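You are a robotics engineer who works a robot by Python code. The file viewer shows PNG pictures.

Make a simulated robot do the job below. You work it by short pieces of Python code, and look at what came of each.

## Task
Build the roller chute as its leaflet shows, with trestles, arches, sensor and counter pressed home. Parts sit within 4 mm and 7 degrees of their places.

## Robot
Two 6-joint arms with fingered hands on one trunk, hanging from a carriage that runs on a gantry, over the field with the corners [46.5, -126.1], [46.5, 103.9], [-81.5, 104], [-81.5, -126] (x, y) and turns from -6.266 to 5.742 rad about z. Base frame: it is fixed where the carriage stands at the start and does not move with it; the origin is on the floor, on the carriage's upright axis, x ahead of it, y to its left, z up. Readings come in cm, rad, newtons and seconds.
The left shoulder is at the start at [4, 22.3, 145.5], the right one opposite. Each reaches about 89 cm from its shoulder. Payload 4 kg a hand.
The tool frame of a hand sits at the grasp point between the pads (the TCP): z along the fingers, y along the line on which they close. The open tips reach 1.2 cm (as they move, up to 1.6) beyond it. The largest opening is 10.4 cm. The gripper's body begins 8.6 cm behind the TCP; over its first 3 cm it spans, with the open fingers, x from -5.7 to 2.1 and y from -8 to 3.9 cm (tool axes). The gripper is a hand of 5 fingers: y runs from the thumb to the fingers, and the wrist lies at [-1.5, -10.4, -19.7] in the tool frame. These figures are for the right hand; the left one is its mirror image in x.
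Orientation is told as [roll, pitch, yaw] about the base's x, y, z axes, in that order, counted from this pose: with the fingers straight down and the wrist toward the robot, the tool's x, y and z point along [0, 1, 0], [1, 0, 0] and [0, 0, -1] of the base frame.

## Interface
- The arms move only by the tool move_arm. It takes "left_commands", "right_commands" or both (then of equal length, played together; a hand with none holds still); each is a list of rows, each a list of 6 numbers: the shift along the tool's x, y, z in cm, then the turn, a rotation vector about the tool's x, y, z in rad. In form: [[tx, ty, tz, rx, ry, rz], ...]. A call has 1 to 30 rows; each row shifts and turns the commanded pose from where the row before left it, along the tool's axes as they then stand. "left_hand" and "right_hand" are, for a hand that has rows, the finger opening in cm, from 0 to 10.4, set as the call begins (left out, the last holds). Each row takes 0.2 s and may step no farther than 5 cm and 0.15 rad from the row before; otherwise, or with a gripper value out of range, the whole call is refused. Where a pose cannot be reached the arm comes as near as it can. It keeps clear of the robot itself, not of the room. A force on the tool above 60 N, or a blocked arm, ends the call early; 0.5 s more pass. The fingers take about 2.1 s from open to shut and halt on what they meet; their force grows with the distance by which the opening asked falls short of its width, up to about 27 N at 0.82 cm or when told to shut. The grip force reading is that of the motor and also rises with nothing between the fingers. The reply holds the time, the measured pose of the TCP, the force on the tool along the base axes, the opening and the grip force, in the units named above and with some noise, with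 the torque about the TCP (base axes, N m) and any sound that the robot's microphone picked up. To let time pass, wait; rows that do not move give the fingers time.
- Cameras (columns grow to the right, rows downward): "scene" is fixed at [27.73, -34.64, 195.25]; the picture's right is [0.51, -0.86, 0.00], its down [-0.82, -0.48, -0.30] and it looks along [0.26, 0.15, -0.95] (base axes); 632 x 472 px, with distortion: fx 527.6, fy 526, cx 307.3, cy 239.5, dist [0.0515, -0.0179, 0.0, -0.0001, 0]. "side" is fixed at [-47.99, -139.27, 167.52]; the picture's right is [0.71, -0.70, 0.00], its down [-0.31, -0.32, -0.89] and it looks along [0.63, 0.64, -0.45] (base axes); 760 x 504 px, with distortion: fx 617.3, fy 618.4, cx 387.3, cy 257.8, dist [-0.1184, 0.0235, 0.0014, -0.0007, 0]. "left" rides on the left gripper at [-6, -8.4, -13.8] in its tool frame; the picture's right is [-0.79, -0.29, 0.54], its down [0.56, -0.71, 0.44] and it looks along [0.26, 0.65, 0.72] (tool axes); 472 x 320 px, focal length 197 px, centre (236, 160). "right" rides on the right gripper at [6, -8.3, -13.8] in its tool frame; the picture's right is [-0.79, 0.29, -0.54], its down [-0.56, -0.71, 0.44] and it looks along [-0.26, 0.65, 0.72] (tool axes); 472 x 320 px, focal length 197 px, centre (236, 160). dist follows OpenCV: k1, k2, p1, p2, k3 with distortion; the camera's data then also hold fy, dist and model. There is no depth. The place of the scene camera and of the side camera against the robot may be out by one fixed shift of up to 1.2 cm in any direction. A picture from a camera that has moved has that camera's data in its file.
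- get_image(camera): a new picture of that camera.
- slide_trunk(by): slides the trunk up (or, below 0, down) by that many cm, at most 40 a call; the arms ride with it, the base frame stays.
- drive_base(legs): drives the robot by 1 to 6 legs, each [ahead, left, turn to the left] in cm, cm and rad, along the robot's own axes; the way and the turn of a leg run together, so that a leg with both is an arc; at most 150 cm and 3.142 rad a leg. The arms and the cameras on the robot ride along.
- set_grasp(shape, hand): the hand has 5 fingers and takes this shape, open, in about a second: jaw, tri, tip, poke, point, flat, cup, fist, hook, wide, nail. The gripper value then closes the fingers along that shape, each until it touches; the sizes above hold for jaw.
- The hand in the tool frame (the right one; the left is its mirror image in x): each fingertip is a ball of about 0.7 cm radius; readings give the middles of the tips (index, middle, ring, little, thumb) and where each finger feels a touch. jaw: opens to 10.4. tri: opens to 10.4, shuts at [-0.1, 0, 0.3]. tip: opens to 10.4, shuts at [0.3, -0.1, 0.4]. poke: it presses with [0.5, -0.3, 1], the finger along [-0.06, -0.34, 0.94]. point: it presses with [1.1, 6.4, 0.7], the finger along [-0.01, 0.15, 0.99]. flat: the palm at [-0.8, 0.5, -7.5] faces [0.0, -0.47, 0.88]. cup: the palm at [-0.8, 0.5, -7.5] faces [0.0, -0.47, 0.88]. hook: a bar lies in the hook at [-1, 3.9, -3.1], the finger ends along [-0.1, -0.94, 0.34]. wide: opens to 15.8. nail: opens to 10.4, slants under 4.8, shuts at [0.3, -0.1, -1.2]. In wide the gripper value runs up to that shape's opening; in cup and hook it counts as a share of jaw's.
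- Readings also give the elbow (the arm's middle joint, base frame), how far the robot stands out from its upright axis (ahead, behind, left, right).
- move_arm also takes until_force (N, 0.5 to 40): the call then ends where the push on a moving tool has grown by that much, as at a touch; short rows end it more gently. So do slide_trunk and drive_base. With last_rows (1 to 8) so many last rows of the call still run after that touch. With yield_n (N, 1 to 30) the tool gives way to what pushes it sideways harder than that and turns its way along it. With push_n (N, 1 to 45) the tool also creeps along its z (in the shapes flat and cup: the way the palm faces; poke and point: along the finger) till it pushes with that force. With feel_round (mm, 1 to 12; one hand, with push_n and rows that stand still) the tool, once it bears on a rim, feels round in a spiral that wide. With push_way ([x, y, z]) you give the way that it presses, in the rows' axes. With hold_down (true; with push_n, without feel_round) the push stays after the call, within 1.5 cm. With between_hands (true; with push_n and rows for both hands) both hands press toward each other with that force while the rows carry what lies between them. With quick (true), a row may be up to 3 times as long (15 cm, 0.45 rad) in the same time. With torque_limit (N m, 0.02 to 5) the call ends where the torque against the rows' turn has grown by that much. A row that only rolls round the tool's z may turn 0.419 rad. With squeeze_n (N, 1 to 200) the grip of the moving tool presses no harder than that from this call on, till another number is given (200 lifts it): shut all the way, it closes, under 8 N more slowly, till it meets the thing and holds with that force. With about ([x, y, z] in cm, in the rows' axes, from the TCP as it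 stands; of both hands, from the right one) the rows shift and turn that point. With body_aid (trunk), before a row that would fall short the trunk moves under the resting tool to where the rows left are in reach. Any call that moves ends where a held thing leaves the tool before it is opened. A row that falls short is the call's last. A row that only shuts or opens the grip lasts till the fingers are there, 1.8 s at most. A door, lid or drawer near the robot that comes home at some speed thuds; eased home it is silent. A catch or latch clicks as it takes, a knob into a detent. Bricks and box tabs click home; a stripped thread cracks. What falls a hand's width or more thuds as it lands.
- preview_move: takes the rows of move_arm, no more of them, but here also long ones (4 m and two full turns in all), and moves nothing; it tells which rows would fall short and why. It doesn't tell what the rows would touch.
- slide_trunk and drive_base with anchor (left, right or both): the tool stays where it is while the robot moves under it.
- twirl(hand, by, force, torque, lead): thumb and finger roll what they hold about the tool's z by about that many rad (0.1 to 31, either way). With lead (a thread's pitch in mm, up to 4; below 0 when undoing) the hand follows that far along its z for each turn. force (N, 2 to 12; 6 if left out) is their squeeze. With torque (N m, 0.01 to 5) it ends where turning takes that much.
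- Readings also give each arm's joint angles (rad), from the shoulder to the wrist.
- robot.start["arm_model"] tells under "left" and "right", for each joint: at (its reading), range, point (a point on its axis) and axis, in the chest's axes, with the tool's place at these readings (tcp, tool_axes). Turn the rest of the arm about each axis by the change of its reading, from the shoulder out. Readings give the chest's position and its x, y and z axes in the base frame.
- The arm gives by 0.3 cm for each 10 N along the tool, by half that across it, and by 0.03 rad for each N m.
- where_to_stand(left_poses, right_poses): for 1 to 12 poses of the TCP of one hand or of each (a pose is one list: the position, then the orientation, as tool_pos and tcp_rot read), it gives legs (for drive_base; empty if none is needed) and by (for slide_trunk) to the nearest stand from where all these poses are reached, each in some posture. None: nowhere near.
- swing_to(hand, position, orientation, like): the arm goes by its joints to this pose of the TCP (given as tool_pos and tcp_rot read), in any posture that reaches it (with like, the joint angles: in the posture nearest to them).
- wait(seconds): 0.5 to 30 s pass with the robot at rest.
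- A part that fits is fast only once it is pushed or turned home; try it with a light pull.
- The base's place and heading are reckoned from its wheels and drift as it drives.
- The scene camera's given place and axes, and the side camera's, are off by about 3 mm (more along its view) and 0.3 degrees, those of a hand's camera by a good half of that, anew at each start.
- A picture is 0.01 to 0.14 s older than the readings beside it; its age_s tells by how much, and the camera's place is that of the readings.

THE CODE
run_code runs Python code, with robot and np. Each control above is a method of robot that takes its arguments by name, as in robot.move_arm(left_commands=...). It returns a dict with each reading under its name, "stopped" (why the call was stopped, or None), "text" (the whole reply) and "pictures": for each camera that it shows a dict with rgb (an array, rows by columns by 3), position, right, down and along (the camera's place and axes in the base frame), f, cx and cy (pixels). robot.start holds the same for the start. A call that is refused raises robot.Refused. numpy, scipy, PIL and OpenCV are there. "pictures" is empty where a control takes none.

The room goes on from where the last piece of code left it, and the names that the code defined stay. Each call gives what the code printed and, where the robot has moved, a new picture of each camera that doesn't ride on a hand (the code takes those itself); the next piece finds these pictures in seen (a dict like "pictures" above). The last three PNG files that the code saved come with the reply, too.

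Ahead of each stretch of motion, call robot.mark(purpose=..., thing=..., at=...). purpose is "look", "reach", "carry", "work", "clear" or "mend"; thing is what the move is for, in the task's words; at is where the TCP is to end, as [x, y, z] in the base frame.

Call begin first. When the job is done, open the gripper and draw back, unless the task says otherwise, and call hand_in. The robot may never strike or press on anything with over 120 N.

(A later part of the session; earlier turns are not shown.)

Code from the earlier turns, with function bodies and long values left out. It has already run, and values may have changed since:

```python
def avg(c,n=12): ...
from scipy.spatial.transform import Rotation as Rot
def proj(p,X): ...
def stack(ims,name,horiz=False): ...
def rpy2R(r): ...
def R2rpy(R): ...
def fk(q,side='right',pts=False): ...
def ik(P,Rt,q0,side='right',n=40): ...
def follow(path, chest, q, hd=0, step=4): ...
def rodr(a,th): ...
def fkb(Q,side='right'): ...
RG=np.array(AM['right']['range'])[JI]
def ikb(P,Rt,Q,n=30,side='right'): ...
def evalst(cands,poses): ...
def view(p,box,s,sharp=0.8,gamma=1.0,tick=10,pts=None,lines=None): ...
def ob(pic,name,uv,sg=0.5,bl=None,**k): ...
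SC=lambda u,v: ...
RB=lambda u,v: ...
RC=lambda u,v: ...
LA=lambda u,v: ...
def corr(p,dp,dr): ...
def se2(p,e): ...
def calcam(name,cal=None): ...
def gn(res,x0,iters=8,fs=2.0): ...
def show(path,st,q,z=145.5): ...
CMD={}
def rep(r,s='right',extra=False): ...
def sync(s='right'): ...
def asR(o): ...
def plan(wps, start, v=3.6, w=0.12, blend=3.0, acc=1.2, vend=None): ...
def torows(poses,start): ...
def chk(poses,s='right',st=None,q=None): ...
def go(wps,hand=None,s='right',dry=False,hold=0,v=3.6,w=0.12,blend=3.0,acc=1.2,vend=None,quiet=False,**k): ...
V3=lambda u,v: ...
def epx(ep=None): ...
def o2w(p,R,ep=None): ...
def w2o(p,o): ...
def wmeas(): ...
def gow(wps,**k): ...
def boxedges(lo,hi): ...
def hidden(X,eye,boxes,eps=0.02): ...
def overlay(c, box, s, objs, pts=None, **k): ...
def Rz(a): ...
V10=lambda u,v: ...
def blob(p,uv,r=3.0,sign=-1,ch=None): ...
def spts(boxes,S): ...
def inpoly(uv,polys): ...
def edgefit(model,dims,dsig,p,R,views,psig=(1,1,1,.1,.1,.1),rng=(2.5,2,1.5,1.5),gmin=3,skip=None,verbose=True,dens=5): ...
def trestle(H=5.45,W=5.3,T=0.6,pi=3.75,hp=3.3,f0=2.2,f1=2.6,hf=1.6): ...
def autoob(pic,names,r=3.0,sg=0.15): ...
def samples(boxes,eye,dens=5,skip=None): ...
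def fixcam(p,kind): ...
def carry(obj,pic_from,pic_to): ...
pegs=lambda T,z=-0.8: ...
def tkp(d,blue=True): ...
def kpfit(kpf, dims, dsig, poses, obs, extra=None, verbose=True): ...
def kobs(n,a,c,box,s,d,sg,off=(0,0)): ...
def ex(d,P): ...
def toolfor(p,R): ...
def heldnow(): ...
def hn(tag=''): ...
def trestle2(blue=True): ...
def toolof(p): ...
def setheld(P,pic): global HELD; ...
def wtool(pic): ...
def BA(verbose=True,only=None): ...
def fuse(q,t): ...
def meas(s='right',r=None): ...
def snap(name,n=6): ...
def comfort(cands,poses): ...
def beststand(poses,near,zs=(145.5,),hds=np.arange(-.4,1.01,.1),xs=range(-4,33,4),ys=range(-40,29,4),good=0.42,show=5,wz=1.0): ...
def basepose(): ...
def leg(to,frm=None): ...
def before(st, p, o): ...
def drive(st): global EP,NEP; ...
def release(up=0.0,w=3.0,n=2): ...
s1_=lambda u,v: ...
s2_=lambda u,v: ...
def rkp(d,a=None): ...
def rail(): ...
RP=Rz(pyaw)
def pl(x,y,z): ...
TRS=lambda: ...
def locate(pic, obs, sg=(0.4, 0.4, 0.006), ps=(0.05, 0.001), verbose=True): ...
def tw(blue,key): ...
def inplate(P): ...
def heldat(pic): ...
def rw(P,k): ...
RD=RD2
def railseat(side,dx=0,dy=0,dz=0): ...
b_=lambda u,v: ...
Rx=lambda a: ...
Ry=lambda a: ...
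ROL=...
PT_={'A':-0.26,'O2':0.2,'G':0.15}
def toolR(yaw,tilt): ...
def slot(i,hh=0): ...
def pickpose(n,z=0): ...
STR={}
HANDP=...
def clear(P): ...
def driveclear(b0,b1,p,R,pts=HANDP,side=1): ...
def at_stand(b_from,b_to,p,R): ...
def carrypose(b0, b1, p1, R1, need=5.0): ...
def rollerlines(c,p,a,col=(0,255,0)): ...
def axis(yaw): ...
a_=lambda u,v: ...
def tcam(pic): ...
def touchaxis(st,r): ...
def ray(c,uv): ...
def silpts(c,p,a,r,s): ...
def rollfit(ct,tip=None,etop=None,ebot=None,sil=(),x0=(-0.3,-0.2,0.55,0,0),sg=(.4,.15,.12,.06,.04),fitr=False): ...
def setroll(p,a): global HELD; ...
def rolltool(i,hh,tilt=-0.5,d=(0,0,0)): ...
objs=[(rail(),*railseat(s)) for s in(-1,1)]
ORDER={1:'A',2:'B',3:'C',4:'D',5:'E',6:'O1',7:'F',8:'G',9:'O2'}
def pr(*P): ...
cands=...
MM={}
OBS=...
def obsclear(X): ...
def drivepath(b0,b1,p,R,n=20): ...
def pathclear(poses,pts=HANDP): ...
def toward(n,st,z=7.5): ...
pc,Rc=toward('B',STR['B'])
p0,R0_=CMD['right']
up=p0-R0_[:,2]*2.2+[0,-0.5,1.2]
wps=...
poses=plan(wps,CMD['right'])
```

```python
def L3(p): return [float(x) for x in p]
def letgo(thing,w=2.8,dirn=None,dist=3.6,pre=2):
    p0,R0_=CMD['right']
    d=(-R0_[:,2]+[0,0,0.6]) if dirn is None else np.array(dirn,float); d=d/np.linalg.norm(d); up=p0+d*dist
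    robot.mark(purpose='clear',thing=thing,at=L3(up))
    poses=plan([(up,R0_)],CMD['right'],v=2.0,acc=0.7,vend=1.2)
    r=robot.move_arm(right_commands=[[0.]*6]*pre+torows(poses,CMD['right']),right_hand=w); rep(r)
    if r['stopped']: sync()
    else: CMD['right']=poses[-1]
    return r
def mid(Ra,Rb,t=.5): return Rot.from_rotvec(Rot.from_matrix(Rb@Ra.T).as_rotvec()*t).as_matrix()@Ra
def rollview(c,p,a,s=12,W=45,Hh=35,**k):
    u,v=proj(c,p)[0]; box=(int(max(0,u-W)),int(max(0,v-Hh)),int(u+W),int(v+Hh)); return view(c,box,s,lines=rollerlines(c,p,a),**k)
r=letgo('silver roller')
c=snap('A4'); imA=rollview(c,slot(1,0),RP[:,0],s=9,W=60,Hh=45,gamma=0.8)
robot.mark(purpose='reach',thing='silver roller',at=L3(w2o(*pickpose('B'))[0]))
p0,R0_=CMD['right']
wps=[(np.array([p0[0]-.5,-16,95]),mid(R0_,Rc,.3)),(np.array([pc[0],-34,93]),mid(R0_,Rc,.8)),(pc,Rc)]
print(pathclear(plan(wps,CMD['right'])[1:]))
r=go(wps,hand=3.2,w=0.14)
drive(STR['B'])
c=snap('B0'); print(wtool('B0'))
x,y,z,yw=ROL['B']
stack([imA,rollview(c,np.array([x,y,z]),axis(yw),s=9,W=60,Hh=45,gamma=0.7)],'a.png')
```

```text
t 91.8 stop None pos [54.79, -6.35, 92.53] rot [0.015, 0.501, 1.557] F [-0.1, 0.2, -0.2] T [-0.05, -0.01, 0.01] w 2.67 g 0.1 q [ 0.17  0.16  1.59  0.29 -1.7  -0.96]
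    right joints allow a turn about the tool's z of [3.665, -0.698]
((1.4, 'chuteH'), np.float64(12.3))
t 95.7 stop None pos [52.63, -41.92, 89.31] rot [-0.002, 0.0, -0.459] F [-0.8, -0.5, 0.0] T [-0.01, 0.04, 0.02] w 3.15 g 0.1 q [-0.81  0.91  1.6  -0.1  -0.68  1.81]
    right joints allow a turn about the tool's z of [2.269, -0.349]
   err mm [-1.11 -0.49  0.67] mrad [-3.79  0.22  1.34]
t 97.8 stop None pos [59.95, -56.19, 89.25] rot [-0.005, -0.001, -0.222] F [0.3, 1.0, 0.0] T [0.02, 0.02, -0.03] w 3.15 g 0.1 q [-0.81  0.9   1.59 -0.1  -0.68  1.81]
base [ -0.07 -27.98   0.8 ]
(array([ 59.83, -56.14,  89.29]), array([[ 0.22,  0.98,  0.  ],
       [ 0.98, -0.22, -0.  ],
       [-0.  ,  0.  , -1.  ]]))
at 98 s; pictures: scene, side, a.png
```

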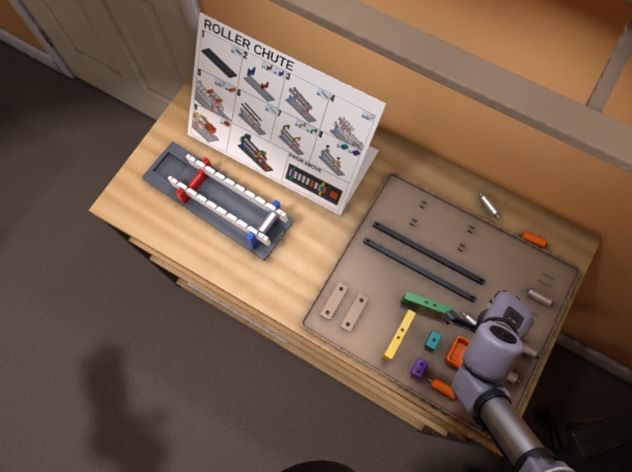

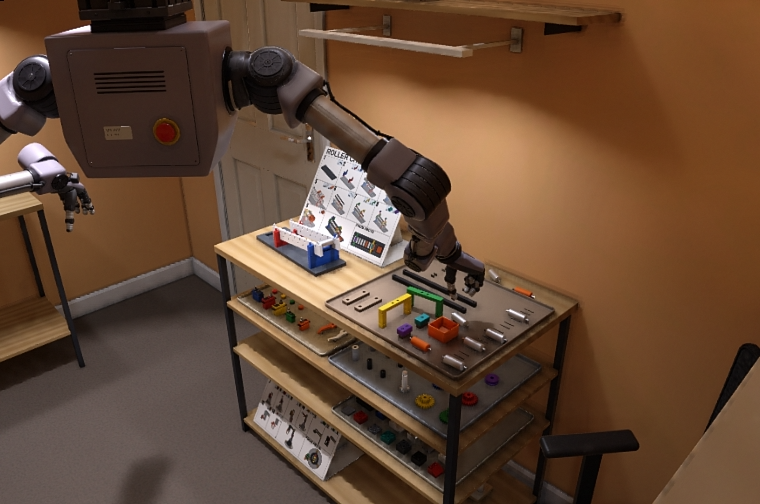

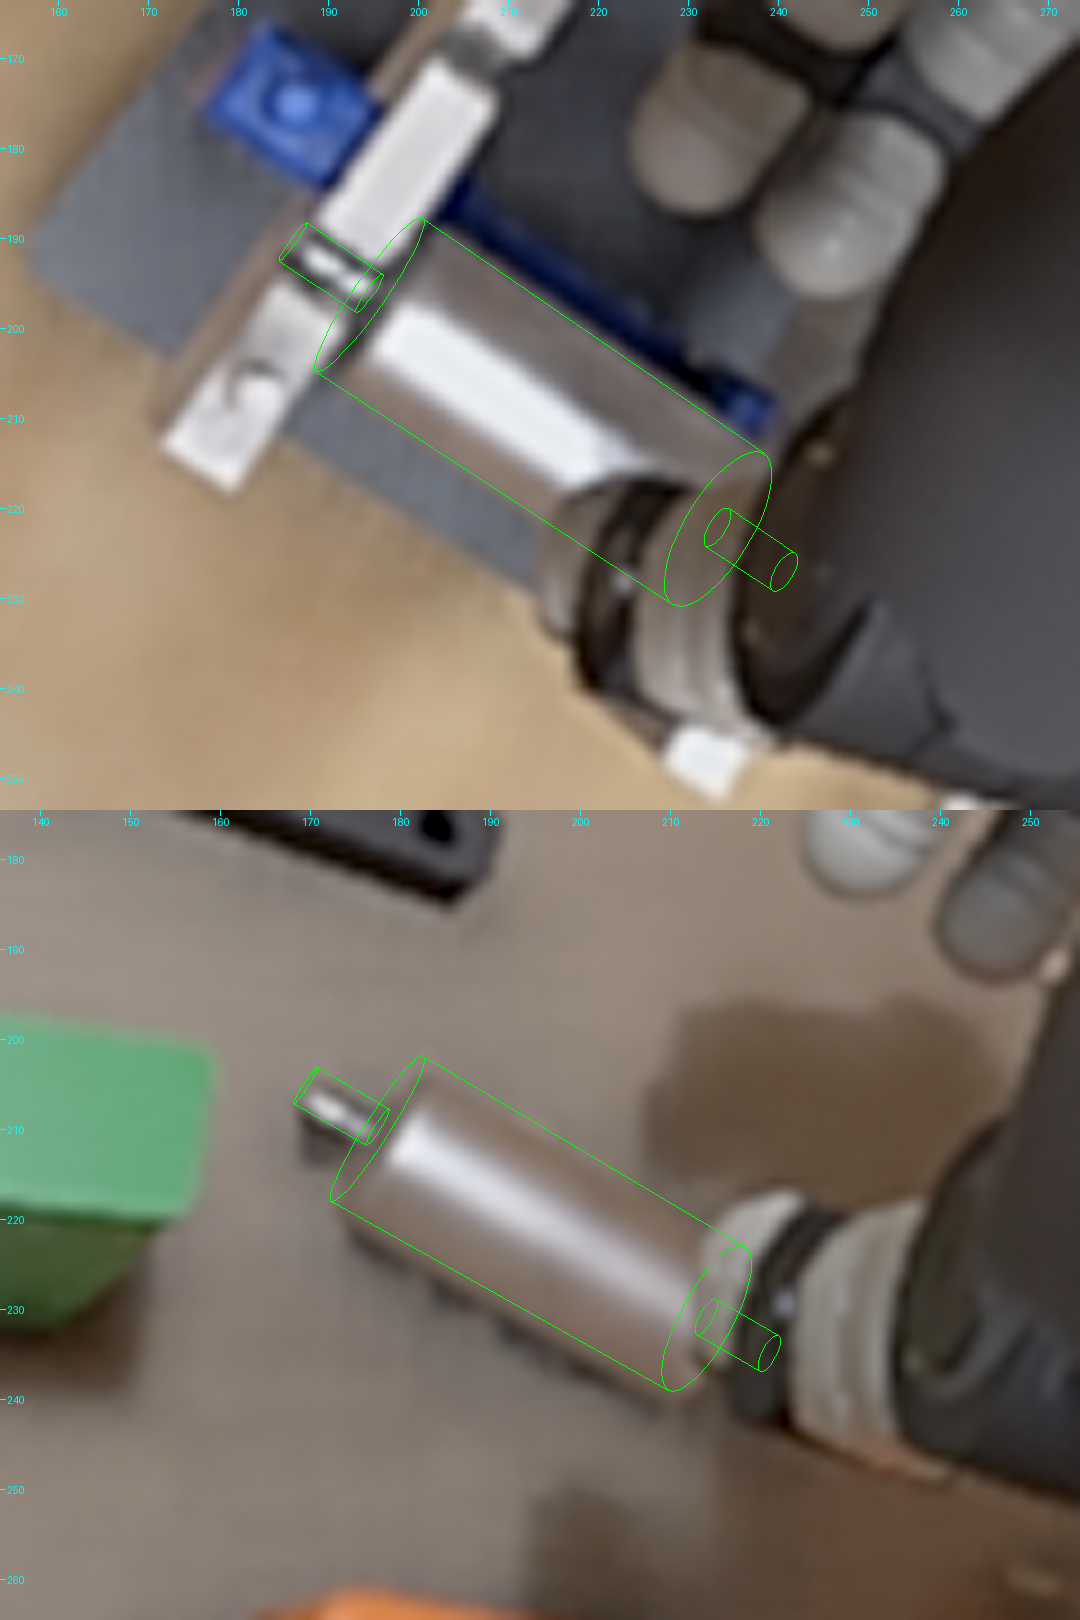

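```python
def grab(n,pic,d=(0,0,0),sq=8):
    CMD['right']=w2o(*wtool(pic)); p,R=pickpose(n); p=p+np.array(d)+[0,0,0.12]+R[:,0]*0.2
    r=gow([(p,R)],v=2.6,acc=0.9,vend=0.5)
    r=robot.move_arm(right_commands=[[0]*6],right_hand=0.0,squeeze_n=sq); rep(r)
    setroll([-0.2,-0.27,0.48],[1,0.04,0]); return r
def hoverview(name,i):
    c=snap(name); hp,hR=heldat(name); print('rel slot',RP.T@(hp-slot(i,0)),'axis',RP.T@hR[:,0])
    box=(180,160,255,222)
    stack([overlay(c,box,14,objs,gamma=0.8,lines=rollerlines(c,hp,hR[:,0],(255,0,0))),view(c,box,14,gamma=0.8)],'a.png'); return c
r=grab('B','B0',(-0.08,0,0))
c=snap('B1'); ct=tcam('B1'); view(ct,(180,160,255,222),14,gamma=0.8,lines=rollerlines(ct,HELD[0],HELD[1][:,0],(255,0,0))).save('b.png')
assert 1.2<r['right_width']<2.1
P1=w2o(*rolltool(2,2.2)); p0,R0_=CMD['right']
robot.mark(purpose='carry',thing='silver roller',at=L3(w2o(*rolltool(2,0.5))[0]))
wps=[(p0+[0,0,9.0],R0_),(np.array([57,-38,94.0]),mid(R0_,P1[1],.35)),(np.array([P1[0][0],-17,95.0]),mid(R0_,P1[1],.85)),(P1[0]+[0,0,3.6],P1[1]),P1]
print([pathclear([q])[0][0] for q in plan(wps,CMD['right'],w=0.14)]); go(wps,dry=True,w=0.14)
r=go(wps,hold=2,vend=0.6,w=0.14)
c=hoverview('B2',2)
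```

```text
t 99.4 stop None pos [60.0, -56.0, 81.79] rot [-0.005, 0.0, -0.22] F [0.6, -0.1, 0.2] T [0.01, 0.01, -0.01] w 3.15 g 0.0 q [-0.54  0.65  1.28 -0.18 -0.54  1.57]
    right joints allow a turn about the tool's z of [2.269, -0.349]
   err mm [ 0.2   1.13 -0.55] mrad [-4.73 -0.51  2.97]
t 100.7 stop None pos [60.01, -56.02, 81.82] rot [-0.005, -0.001, -0.222] F [0.1, -0.8, 0.2] T [0.01, -0.02, -0.03] w 1.58 g 8.3 q [-0.54  0.65  1.28 -0.18 -0.54  1.57]
    right_mean force [0.07, -0.14, 0.07]
    right_touch [[0.65, 1.01, 0.45], [-1.0, 1.02, 0.25], None, None, [-0.06, -0.98, 0.28]]
    right joints allow a turn about the tool's z of [2.269, -0.349]
[2.0, 2.0, 2.5, 4.1, 4.6, 5.1, 5.7, 6.5, 7.4, 8.2, 10.0, 12.5, 10.2, 7.5, 5.6, 4.9, 3.3, 3.0, 2.4, 0.4, 0.0]
rows 21 ikerr 0.0 qmin [-0.86 -0.08  0.9  -0.16 -1.62 -0.71] qmax [ 0.6   0.98  1.93  0.27 -0.57  1.79] maxstep 0.23098129637688447
every row is in reach
right fingertips at the last pose, as now bent (base frame): [[54.4, -3.3, 89.8], [56.1, -3.3, 89.8], [57.9, -2.4, 96.1], [59.5, -2.4, 96.8], [55.1, -6.0, 91.3]]
t 105.5 stop None pos [55.06, -4.42, 90.83] rot [0.024, 0.498, 1.552] F [-0.7, 0.2, -0.4] T [0.03, 0.0, 0.03] w 1.38 g 7.8 q [ 0.6  -0.07  0.9   0.05 -1.4  -0.7 ]
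    right_mean force [0.16, -0.22, 0.08]
    right_touch [[0.71, 1.0, 0.36], [-1.02, 1.03, 0.31], None, None, [-0.02, -1.03, 0.41]]
    right joints allow a turn about the tool's z of [1.745, -0.349]
   err mm [-0.11  0.5  -0.61] mrad [ 2.44  1.96 -0.51]
rel slot [-0.02  0.27  2.13] axis [-1.  0.  0.]
at 106 s; pictures: scene, side, b.png, a.png
```

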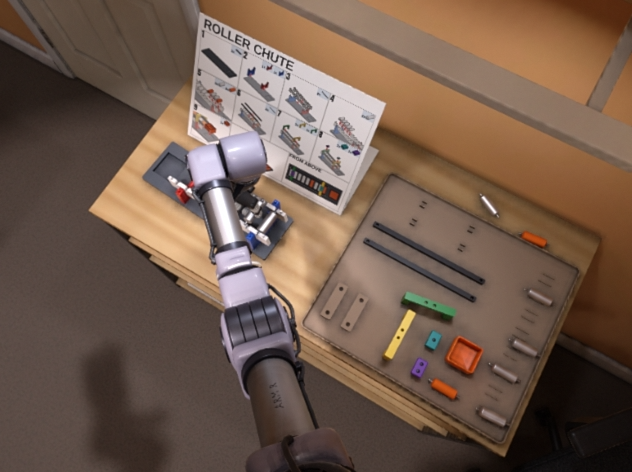

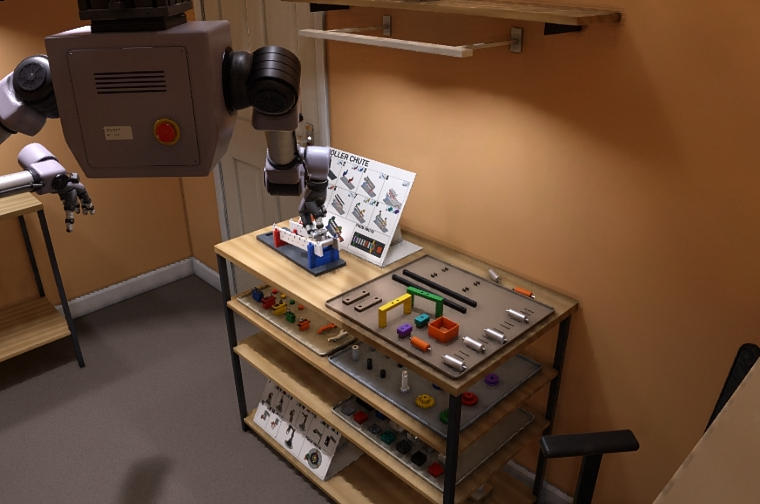

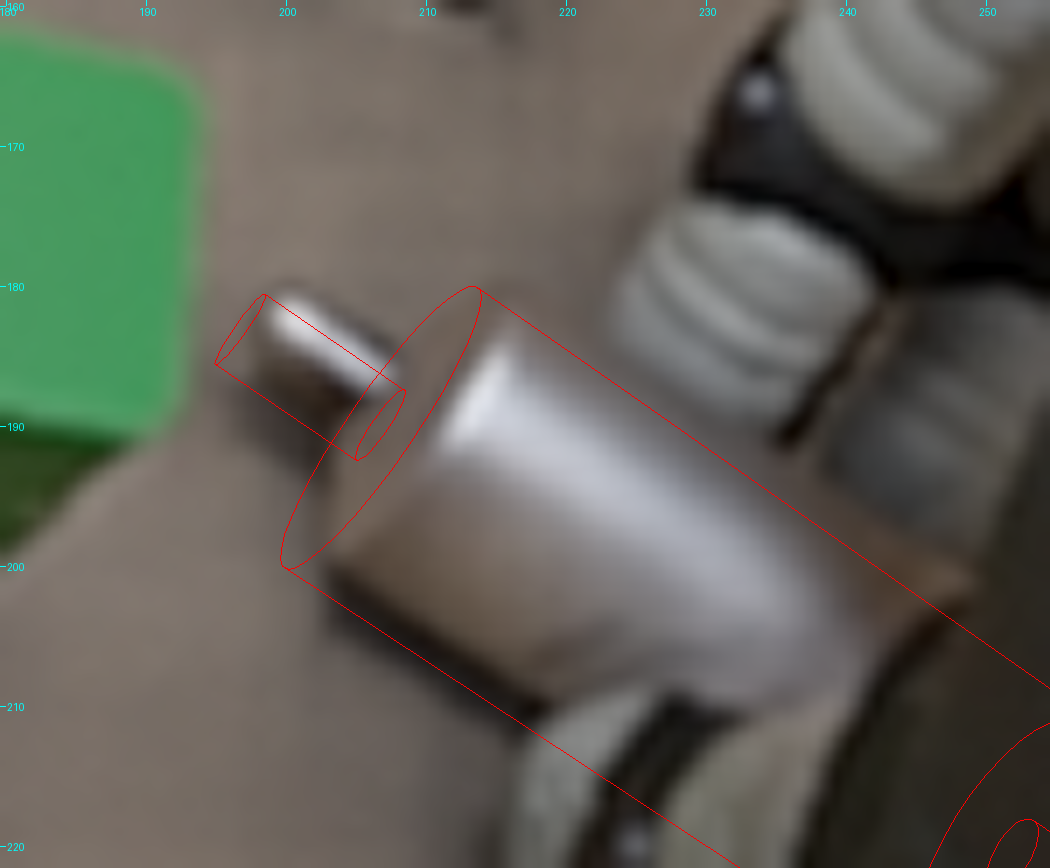

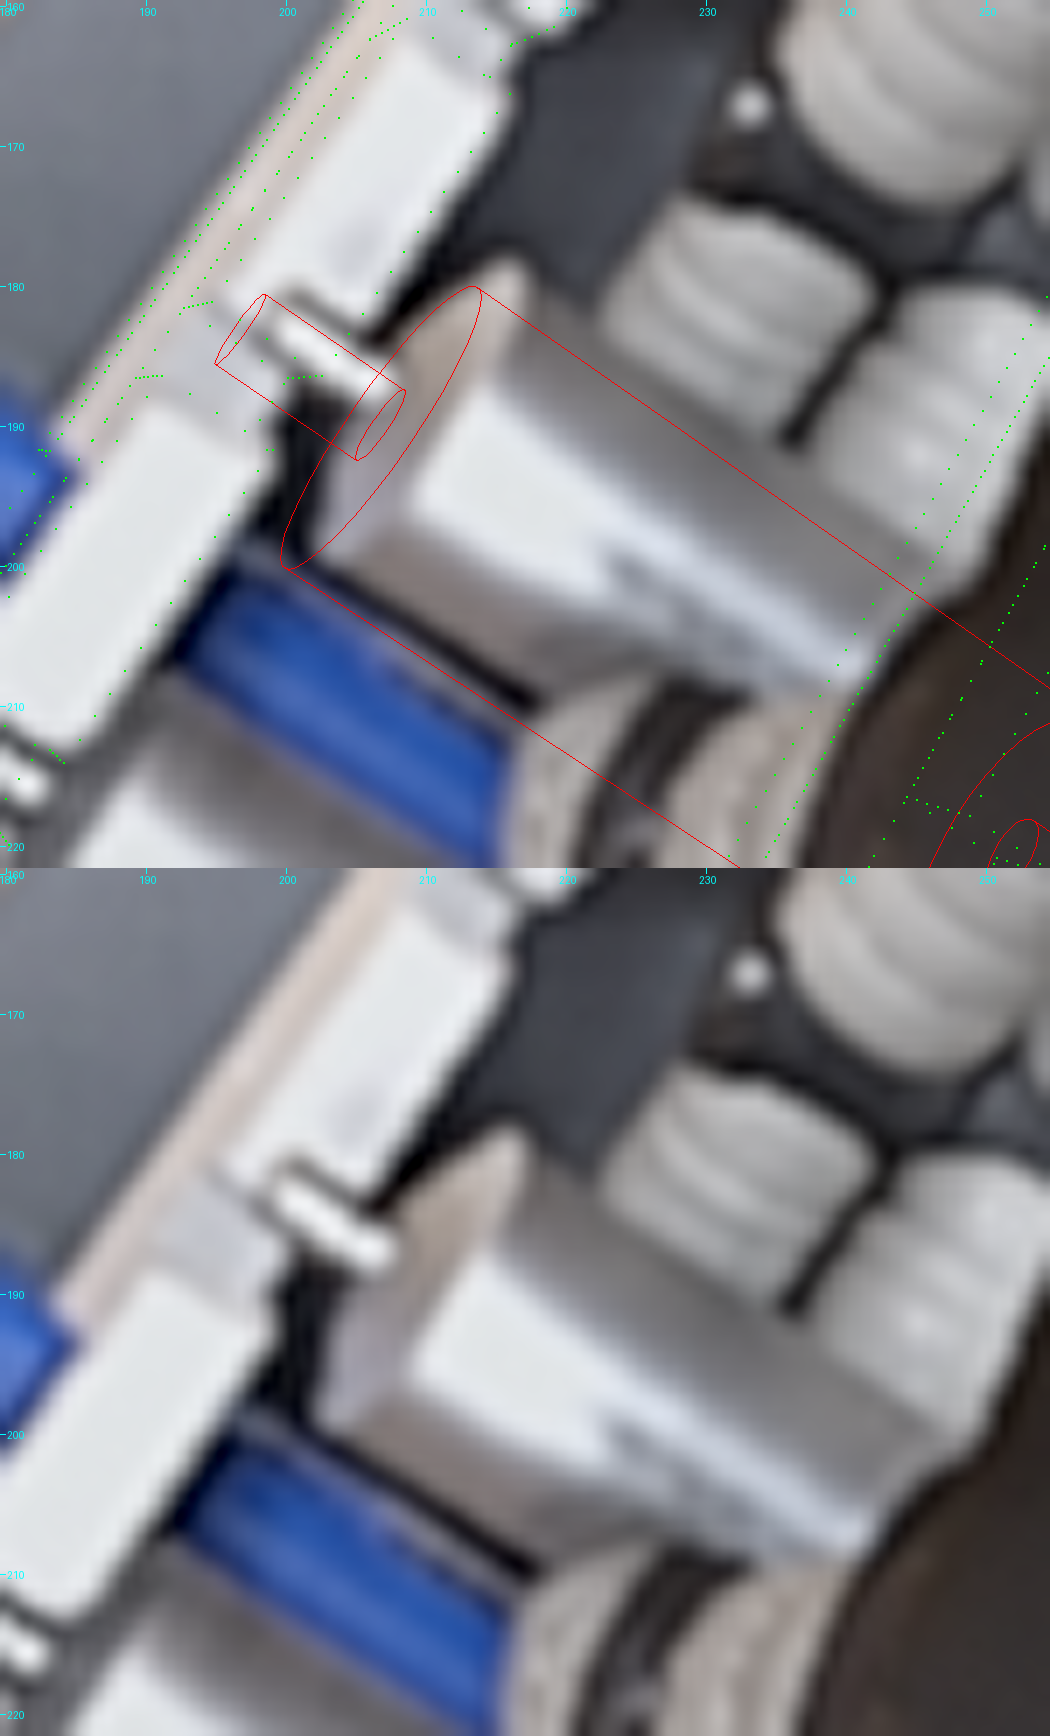

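```python
def onrail(c,uv,side=-1):
    P=railseat(side); E=P[1].T@(np.array(c['position'])-P[0]); d=P[1].T@ray(c,uv); q=E+d*(RD['H']-E[2])/d[2]; return np.array([q[0],q[1]/RD['P']+5,(q[1]/RD['P']+.5)%1*RD['P']-RD['P']/2])
for uv in[(217,170),(209.3,164.5),(200.7,196.7),(193,191.5),(219,164.5)]: print('A2',onrail(calcam('A2'),uv))
for uv in[(216.3,166.5),(208.5,162),(199.5,192.7),(185,213.5),(190.5,188)]: print('B2',onrail(calcam('B2'),uv))
ct=tcam('B2')
p,a,_,_=rollfit(ct,(198.5,182.5),(217,178.3),(202,199.3),[(221,181),(236,191.5),(248,199),(206,201.3),(218,209)],x0=(-0.35,-0.1,0.4,0,0),sg=(.3,.15,.08,.08,.04))
setroll(p,a); hp,hR=heldat('B2'); print('rel slot',RP.T@(hp-slot(2,0)),'axis',RP.T@hR[:,0])
view(c,(180,160,255,222),14,gamma=0.8,lines=rollerlines(c,hp,hR[:,0],(255,0,0))).save('a.png')
```

```text
A2 [ 0.46  1.85 -0.42]
A2 [-0.43  1.86 -0.38]
A2 [ 0.42  0.84 -0.46]
A2 [-0.41  0.85 -0.41]
A2 [0.36 2.05 0.13]
B2 [ 0.47  2.9  -0.28]
B2 [-0.38  2.87 -0.37]
B2 [ 0.52  1.88 -0.33]
B2 [0.47 1.13 0.35]
B2 [-0.39  1.85 -0.43]
centre [-0.3  -0.    0.34] axis [ 1.   -0.02 -0.01] r 1.0 pl 3.52 res [ 0.5 -0.3 -1.6  0.3  0.7 -0.2  1.5  0.2  0.5  0.3  1.1]
rel slot [0.07 0.58 2.12] axis [-1.   -0.04  0.04]
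at 106 s; pictures: a.png
```

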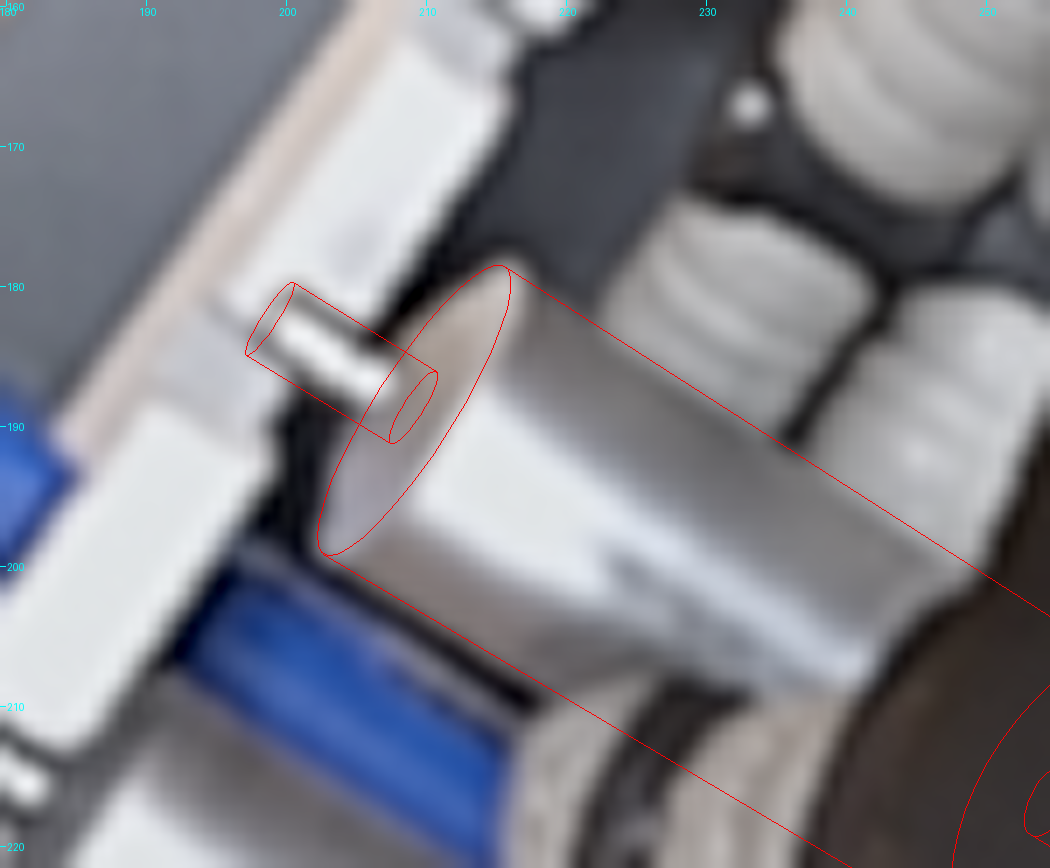

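```python
def lower(pic,i,d=(0,0,0),hh=0.4,name=None):
    CMD['right']=w2o(*wtool(pic))
    r=gow([rolltool(i,1.9,d=d),rolltool(i,hh,d=d)],v=0.6,acc=0.3,blend=0.3,w=0.06,until_force=3,hold=1)
    return hoverview(name or pic+'b',i)
c=lower('B2',2,(0.05,0.02,0))
```

```text
t 107.5 stop stopped in row 6 (right hand): the force on the tool changed by as much as was asked; the commanded pose now lies on the row's line, as far along as the tool got pos [55.1, -4.93, 89.26] rot [-0.017, 0.501, 1.49] F [-0.2, 0.2, 0.9] T [-0.04, 0.02, 0.03] w 1.37 g 7.9 q [ 0.58 -0.08  0.88  0.01 -1.34 -0.66]
    right_touch [[0.67, 0.98, 0.4], [-0.92, 0.94, 0.3], None, None, [0.04, -1.09, 0.55]]
    right joints allow a turn about the tool's z of [1.571, -0.349]
    stopped in row 6 (right hand) the force on the tool changed by as much as was asked; the commanded pose now lies on the row's line, as far along as the tool got
rel slot [0.1  0.08 0.57] axis [-1. -0.  0.]
at 107 s; pictures: scene, side, a.png
```

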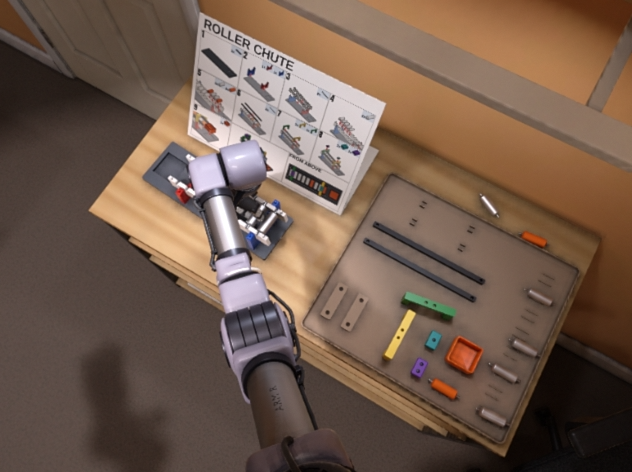

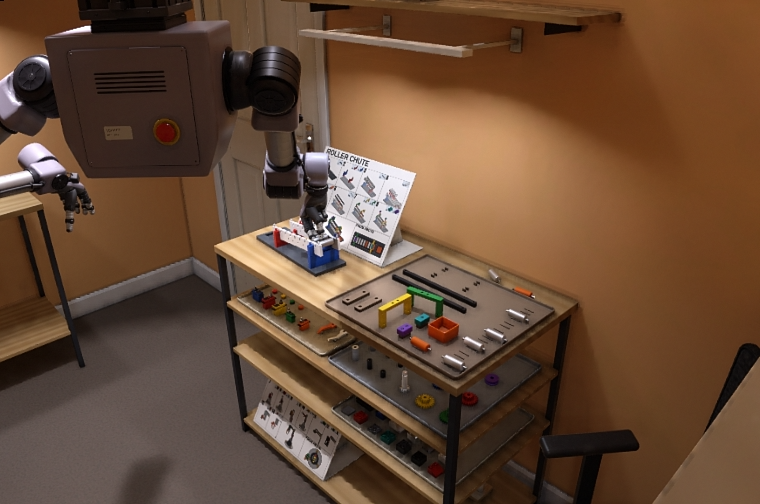

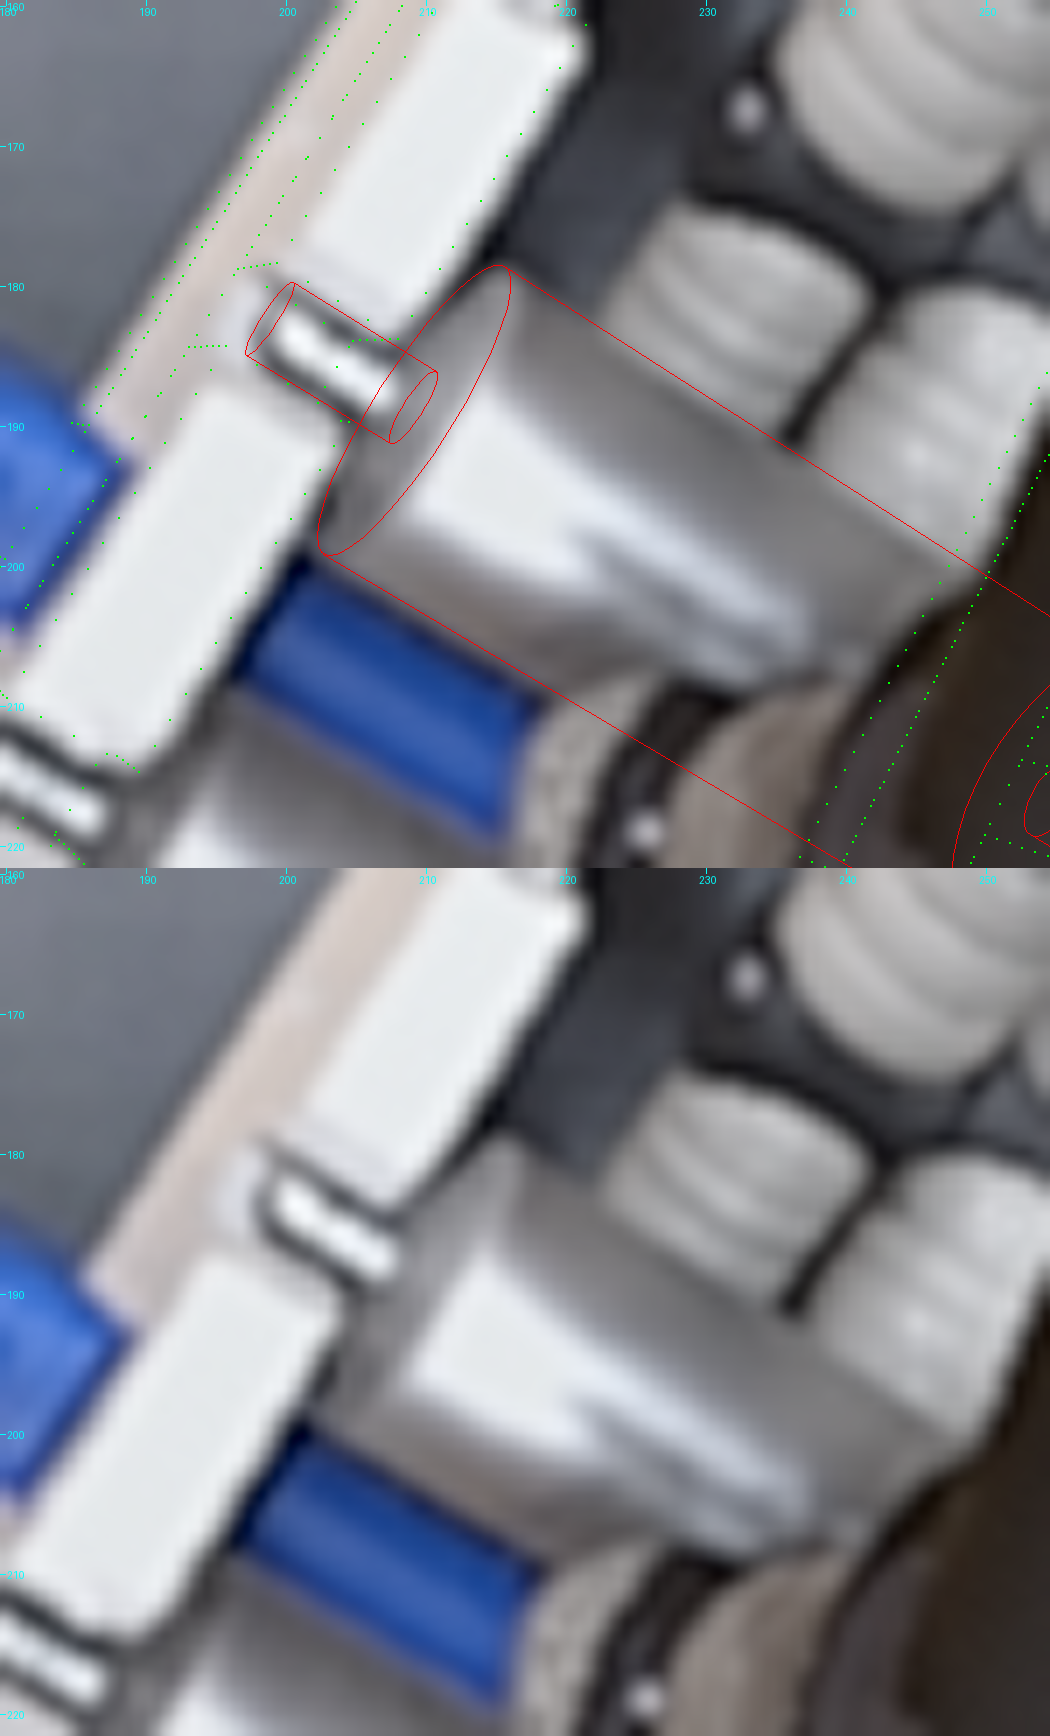

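```python
def sceneview(i,s=16,W=32,Hh=26,extra=True):
    sc=fixcam(avg('scene',8),'scene'); p=slot(i,0); u,v=proj(sc,p)[0]; box=(int(u-W),int(v-Hh),int(u+W),int(v+Hh))
    L=sum([rollerlines(sc,slot(j,0),RP[:,0]) for j in range(1,i+1)],[])
    return stack([view(sc,box,s,lines=L),view(sc,box,s)],'b.png')
sceneview(2)
```

```text
at 107 s; pictures: b.png
```

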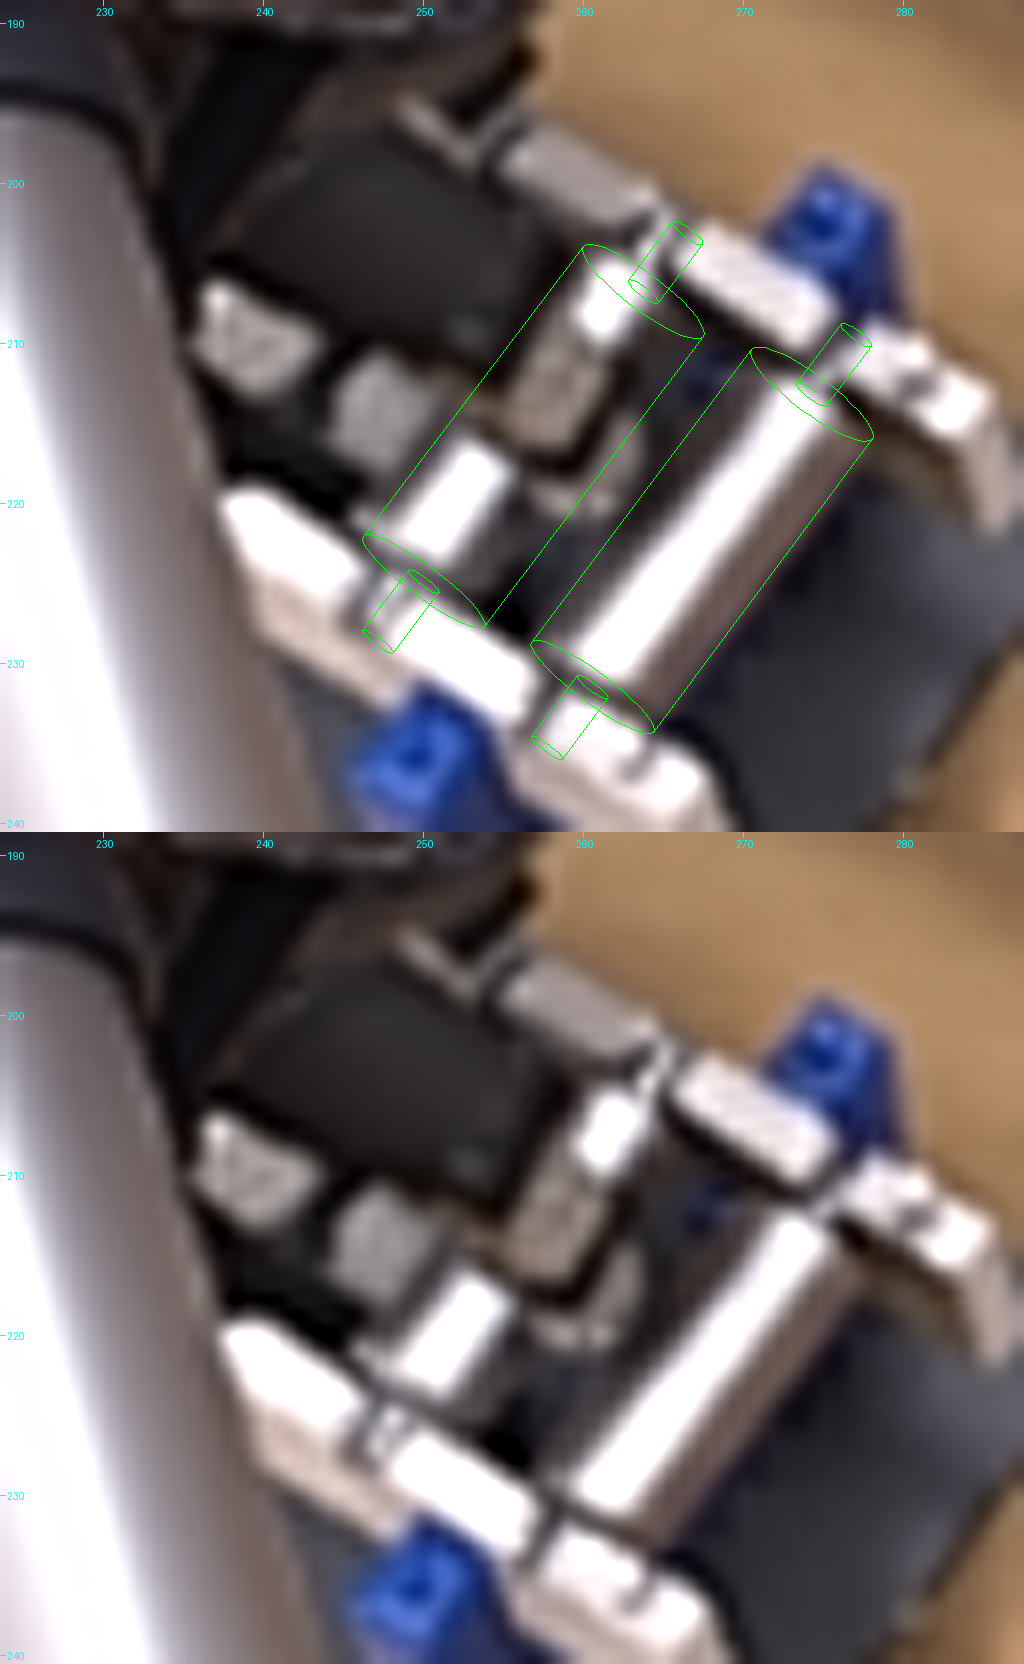

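```python
PT_['O2']=-0.2
cands=np.array([(x,y,hd,145.5) for x in range(-4,37,4) for y in range(-44,17,4) for hd in np.arange(-.2,1.21,.1)],float)
seq=[]
for i,n in ORDER.items():
    if i<3: continue
    seq.append((n,comfort(cands,pr(pickpose(n),pickpose(n,10))).min(1)))
    seq.append((i,comfort(cands,pr(rolltool(i,0.5),rolltool(i,5))).min(1)))
def dist(A,B): return np.hypot(A[:,None,0]-B[None,:,0],A[:,None,1]-B[None,:,1])+35*np.abs(A[:,None,2]-B[None,:,2])
prev=np.array([np.r_[basepose(),145.5]]); cost=np.zeros(1); back=[]
for n,m in seq:
    ok=np.where(m>=min(0.3,m.max()-0.03))[0]; C=cands[ok]; D=dist(prev,C); D=D+25*(D>0.5)+cost[:,None]; j=D.argmin(0); cost=D.min(0); back.append((ok,j)); prev=C
k=cost.argmin(); PLAN={}
for (n,m),(ok,j) in zip(seq[::-1],back[::-1]): PLAN[n]=cands[ok[k]][:3].round(2); print(n,PLAN[n],round(float(m[ok[k]]),2)); k=j[k]
```

```text
9 [ 12.  -28.    1.2] 0.37
O2 [ 12.  -32.    0.9] 0.33
8 [ 12.  -32.    1.2] 0.32
G [  8.  -32.    1.2] 0.36
7 [  8.  -32.    1.2] 0.43
F [  8.  -32.    0.5] 0.32
6 [  4. -28.   1.] 0.35
O1 [  0.  -32.    0.6] 0.31
5 [  0.  -20.    0.8] 0.31
E [  0.  -20.    0.3] 0.34
4 [ -4.  -16.    0.7] 0.35
D [ -4.  -20.    0.3] 0.33
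3 [ -4.  -20.    0.7] 0.33
C [ -4.  -28.    0.3] 0.33
at 107 s; pictures: none, as the robot has not moved
```

```python
def rname(n): return 'orange roller' if n[0]=='O' else 'silver roller'
def fetch(n,iprev,z=7.5,run=True,hand=3.2):
    st=PLAN[n]; pc,Rc=toward(n,st,z); p0,R0_=CMD['right']; b0=basepose()
    hgt=max(p0[2]+1.5,93.5) if pc[1]<p0[1] else p0[2]+1
    ymid=min(-15,p0[1]-6)
    wps=[(np.array([p0[0]+(pc[0]-p0[0])*.1,p0[1]-5,max(hgt,94.3)]),mid(R0_,Rc,.12)),(np.array([p0[0]+(pc[0]-p0[0])*.35,ymid-3,94.8]),mid(R0_,Rc,.45)),(pc,Rc)]
    cl=pathclear(plan(wps,CMD['right'],w=0.14)[2:]); cd=pathclear(drivepath(b0,st,pc,Rc)); print('to',pc,'clear',cl,cd)
    if not run: return go(wps,dry=True,w=0.14)
    assert cl[0][0]>1.4 and cd[0][0]>1.4 and cl[1]>3 and cd[1]>3
    robot.mark(purpose='reach',thing=rname(n),at=L3(w2o(*pickpose(n))[0]))
    go(wps,hand=hand,w=0.14); drive(st)
    c=snap(n+'0'); x,y,zz,yw=ROL[n]; print(wtool(n+'0')[0])
    return rollview(c,np.array([x,y,zz]),axis(yw),s=9,W=60,Hh=45,gamma=0.7)
r=letgo('silver roller')
c=snap('B4'); imA=rollview(c,slot(2,0),RP[:,0],s=9,W=60,Hh=45,gamma=0.8); imA.save('a.png')
fetch('C',2,run=False)
im=fetch('C',2); stack([imA,im],'a.png'); sceneview(2)
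```

```text
t 109.8 stop None pos [55.18, -3.9, 92.66] rot [-0.019, 0.5, 1.491] F [-0.1, 0.7, 0.8] T [-0.03, 0.03, 0.02] w 2.78 g 0.2 q [ 0.58 -0.1   0.98 -0.01 -1.44 -0.65]
    right joints allow a turn about the tool's z of [1.745, -0.524]
to [ 61.36 -39.03  89.2 ] clear ((2.5, 'chuteH'), np.float64(9.9)) ((2.1, 'green'), np.float64(17.6))
rows 13 ikerr 0.0 qmin [-0.45 -0.08  1.06  0.01 -1.53 -0.64] qmax [ 0.55  0.7   1.76  0.4  -0.6   0.54] maxstep 0.17520523997088544
every row is in reach
right fingertips at the last pose, as now bent (base frame): [[62.8, -37.4, 88.8], [63.7, -38.8, 88.8], [62.2, -41.7, 94.7], [62.8, -43.1, 95.4], [59.5, -40.2, 88.9]]
to [ 61.36 -39.03  89.2 ] clear ((2.5, 'chuteH'), np.float64(9.9)) ((2.1, 'green'), np.float64(17.6))
t 112.9 stop None pos [61.48, -39.11, 89.06] rot [0.0, -0.004, 0.548] F [0.3, 0.0, -0.5] T [-0.01, 0.0, -0.04] w 3.11 g 0.0 q [-0.45  0.7   1.66  0.34 -0.59  0.54]
    right joints allow a turn about the tool's z of [2.967, -2.793]
   err mm [ 1.04 -0.15 -0.71] mrad [ 4.51 -3.05  1.18]
t 114.8 stop None pos [44.81, -66.9, 89.14] rot [0.0, -0.003, 0.052] F [0.7, 0.0, -0.8] T [0.0, -0.01, -0.05] w 3.11 g 0.1 q [-0.45  0.71  1.66  0.34 -0.59  0.54]
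base [ -3.7  -27.97   0.3 ]
[ 44.61 -66.89  89.22]
at 115 s; pictures: scene, side, a.png, b.png
```

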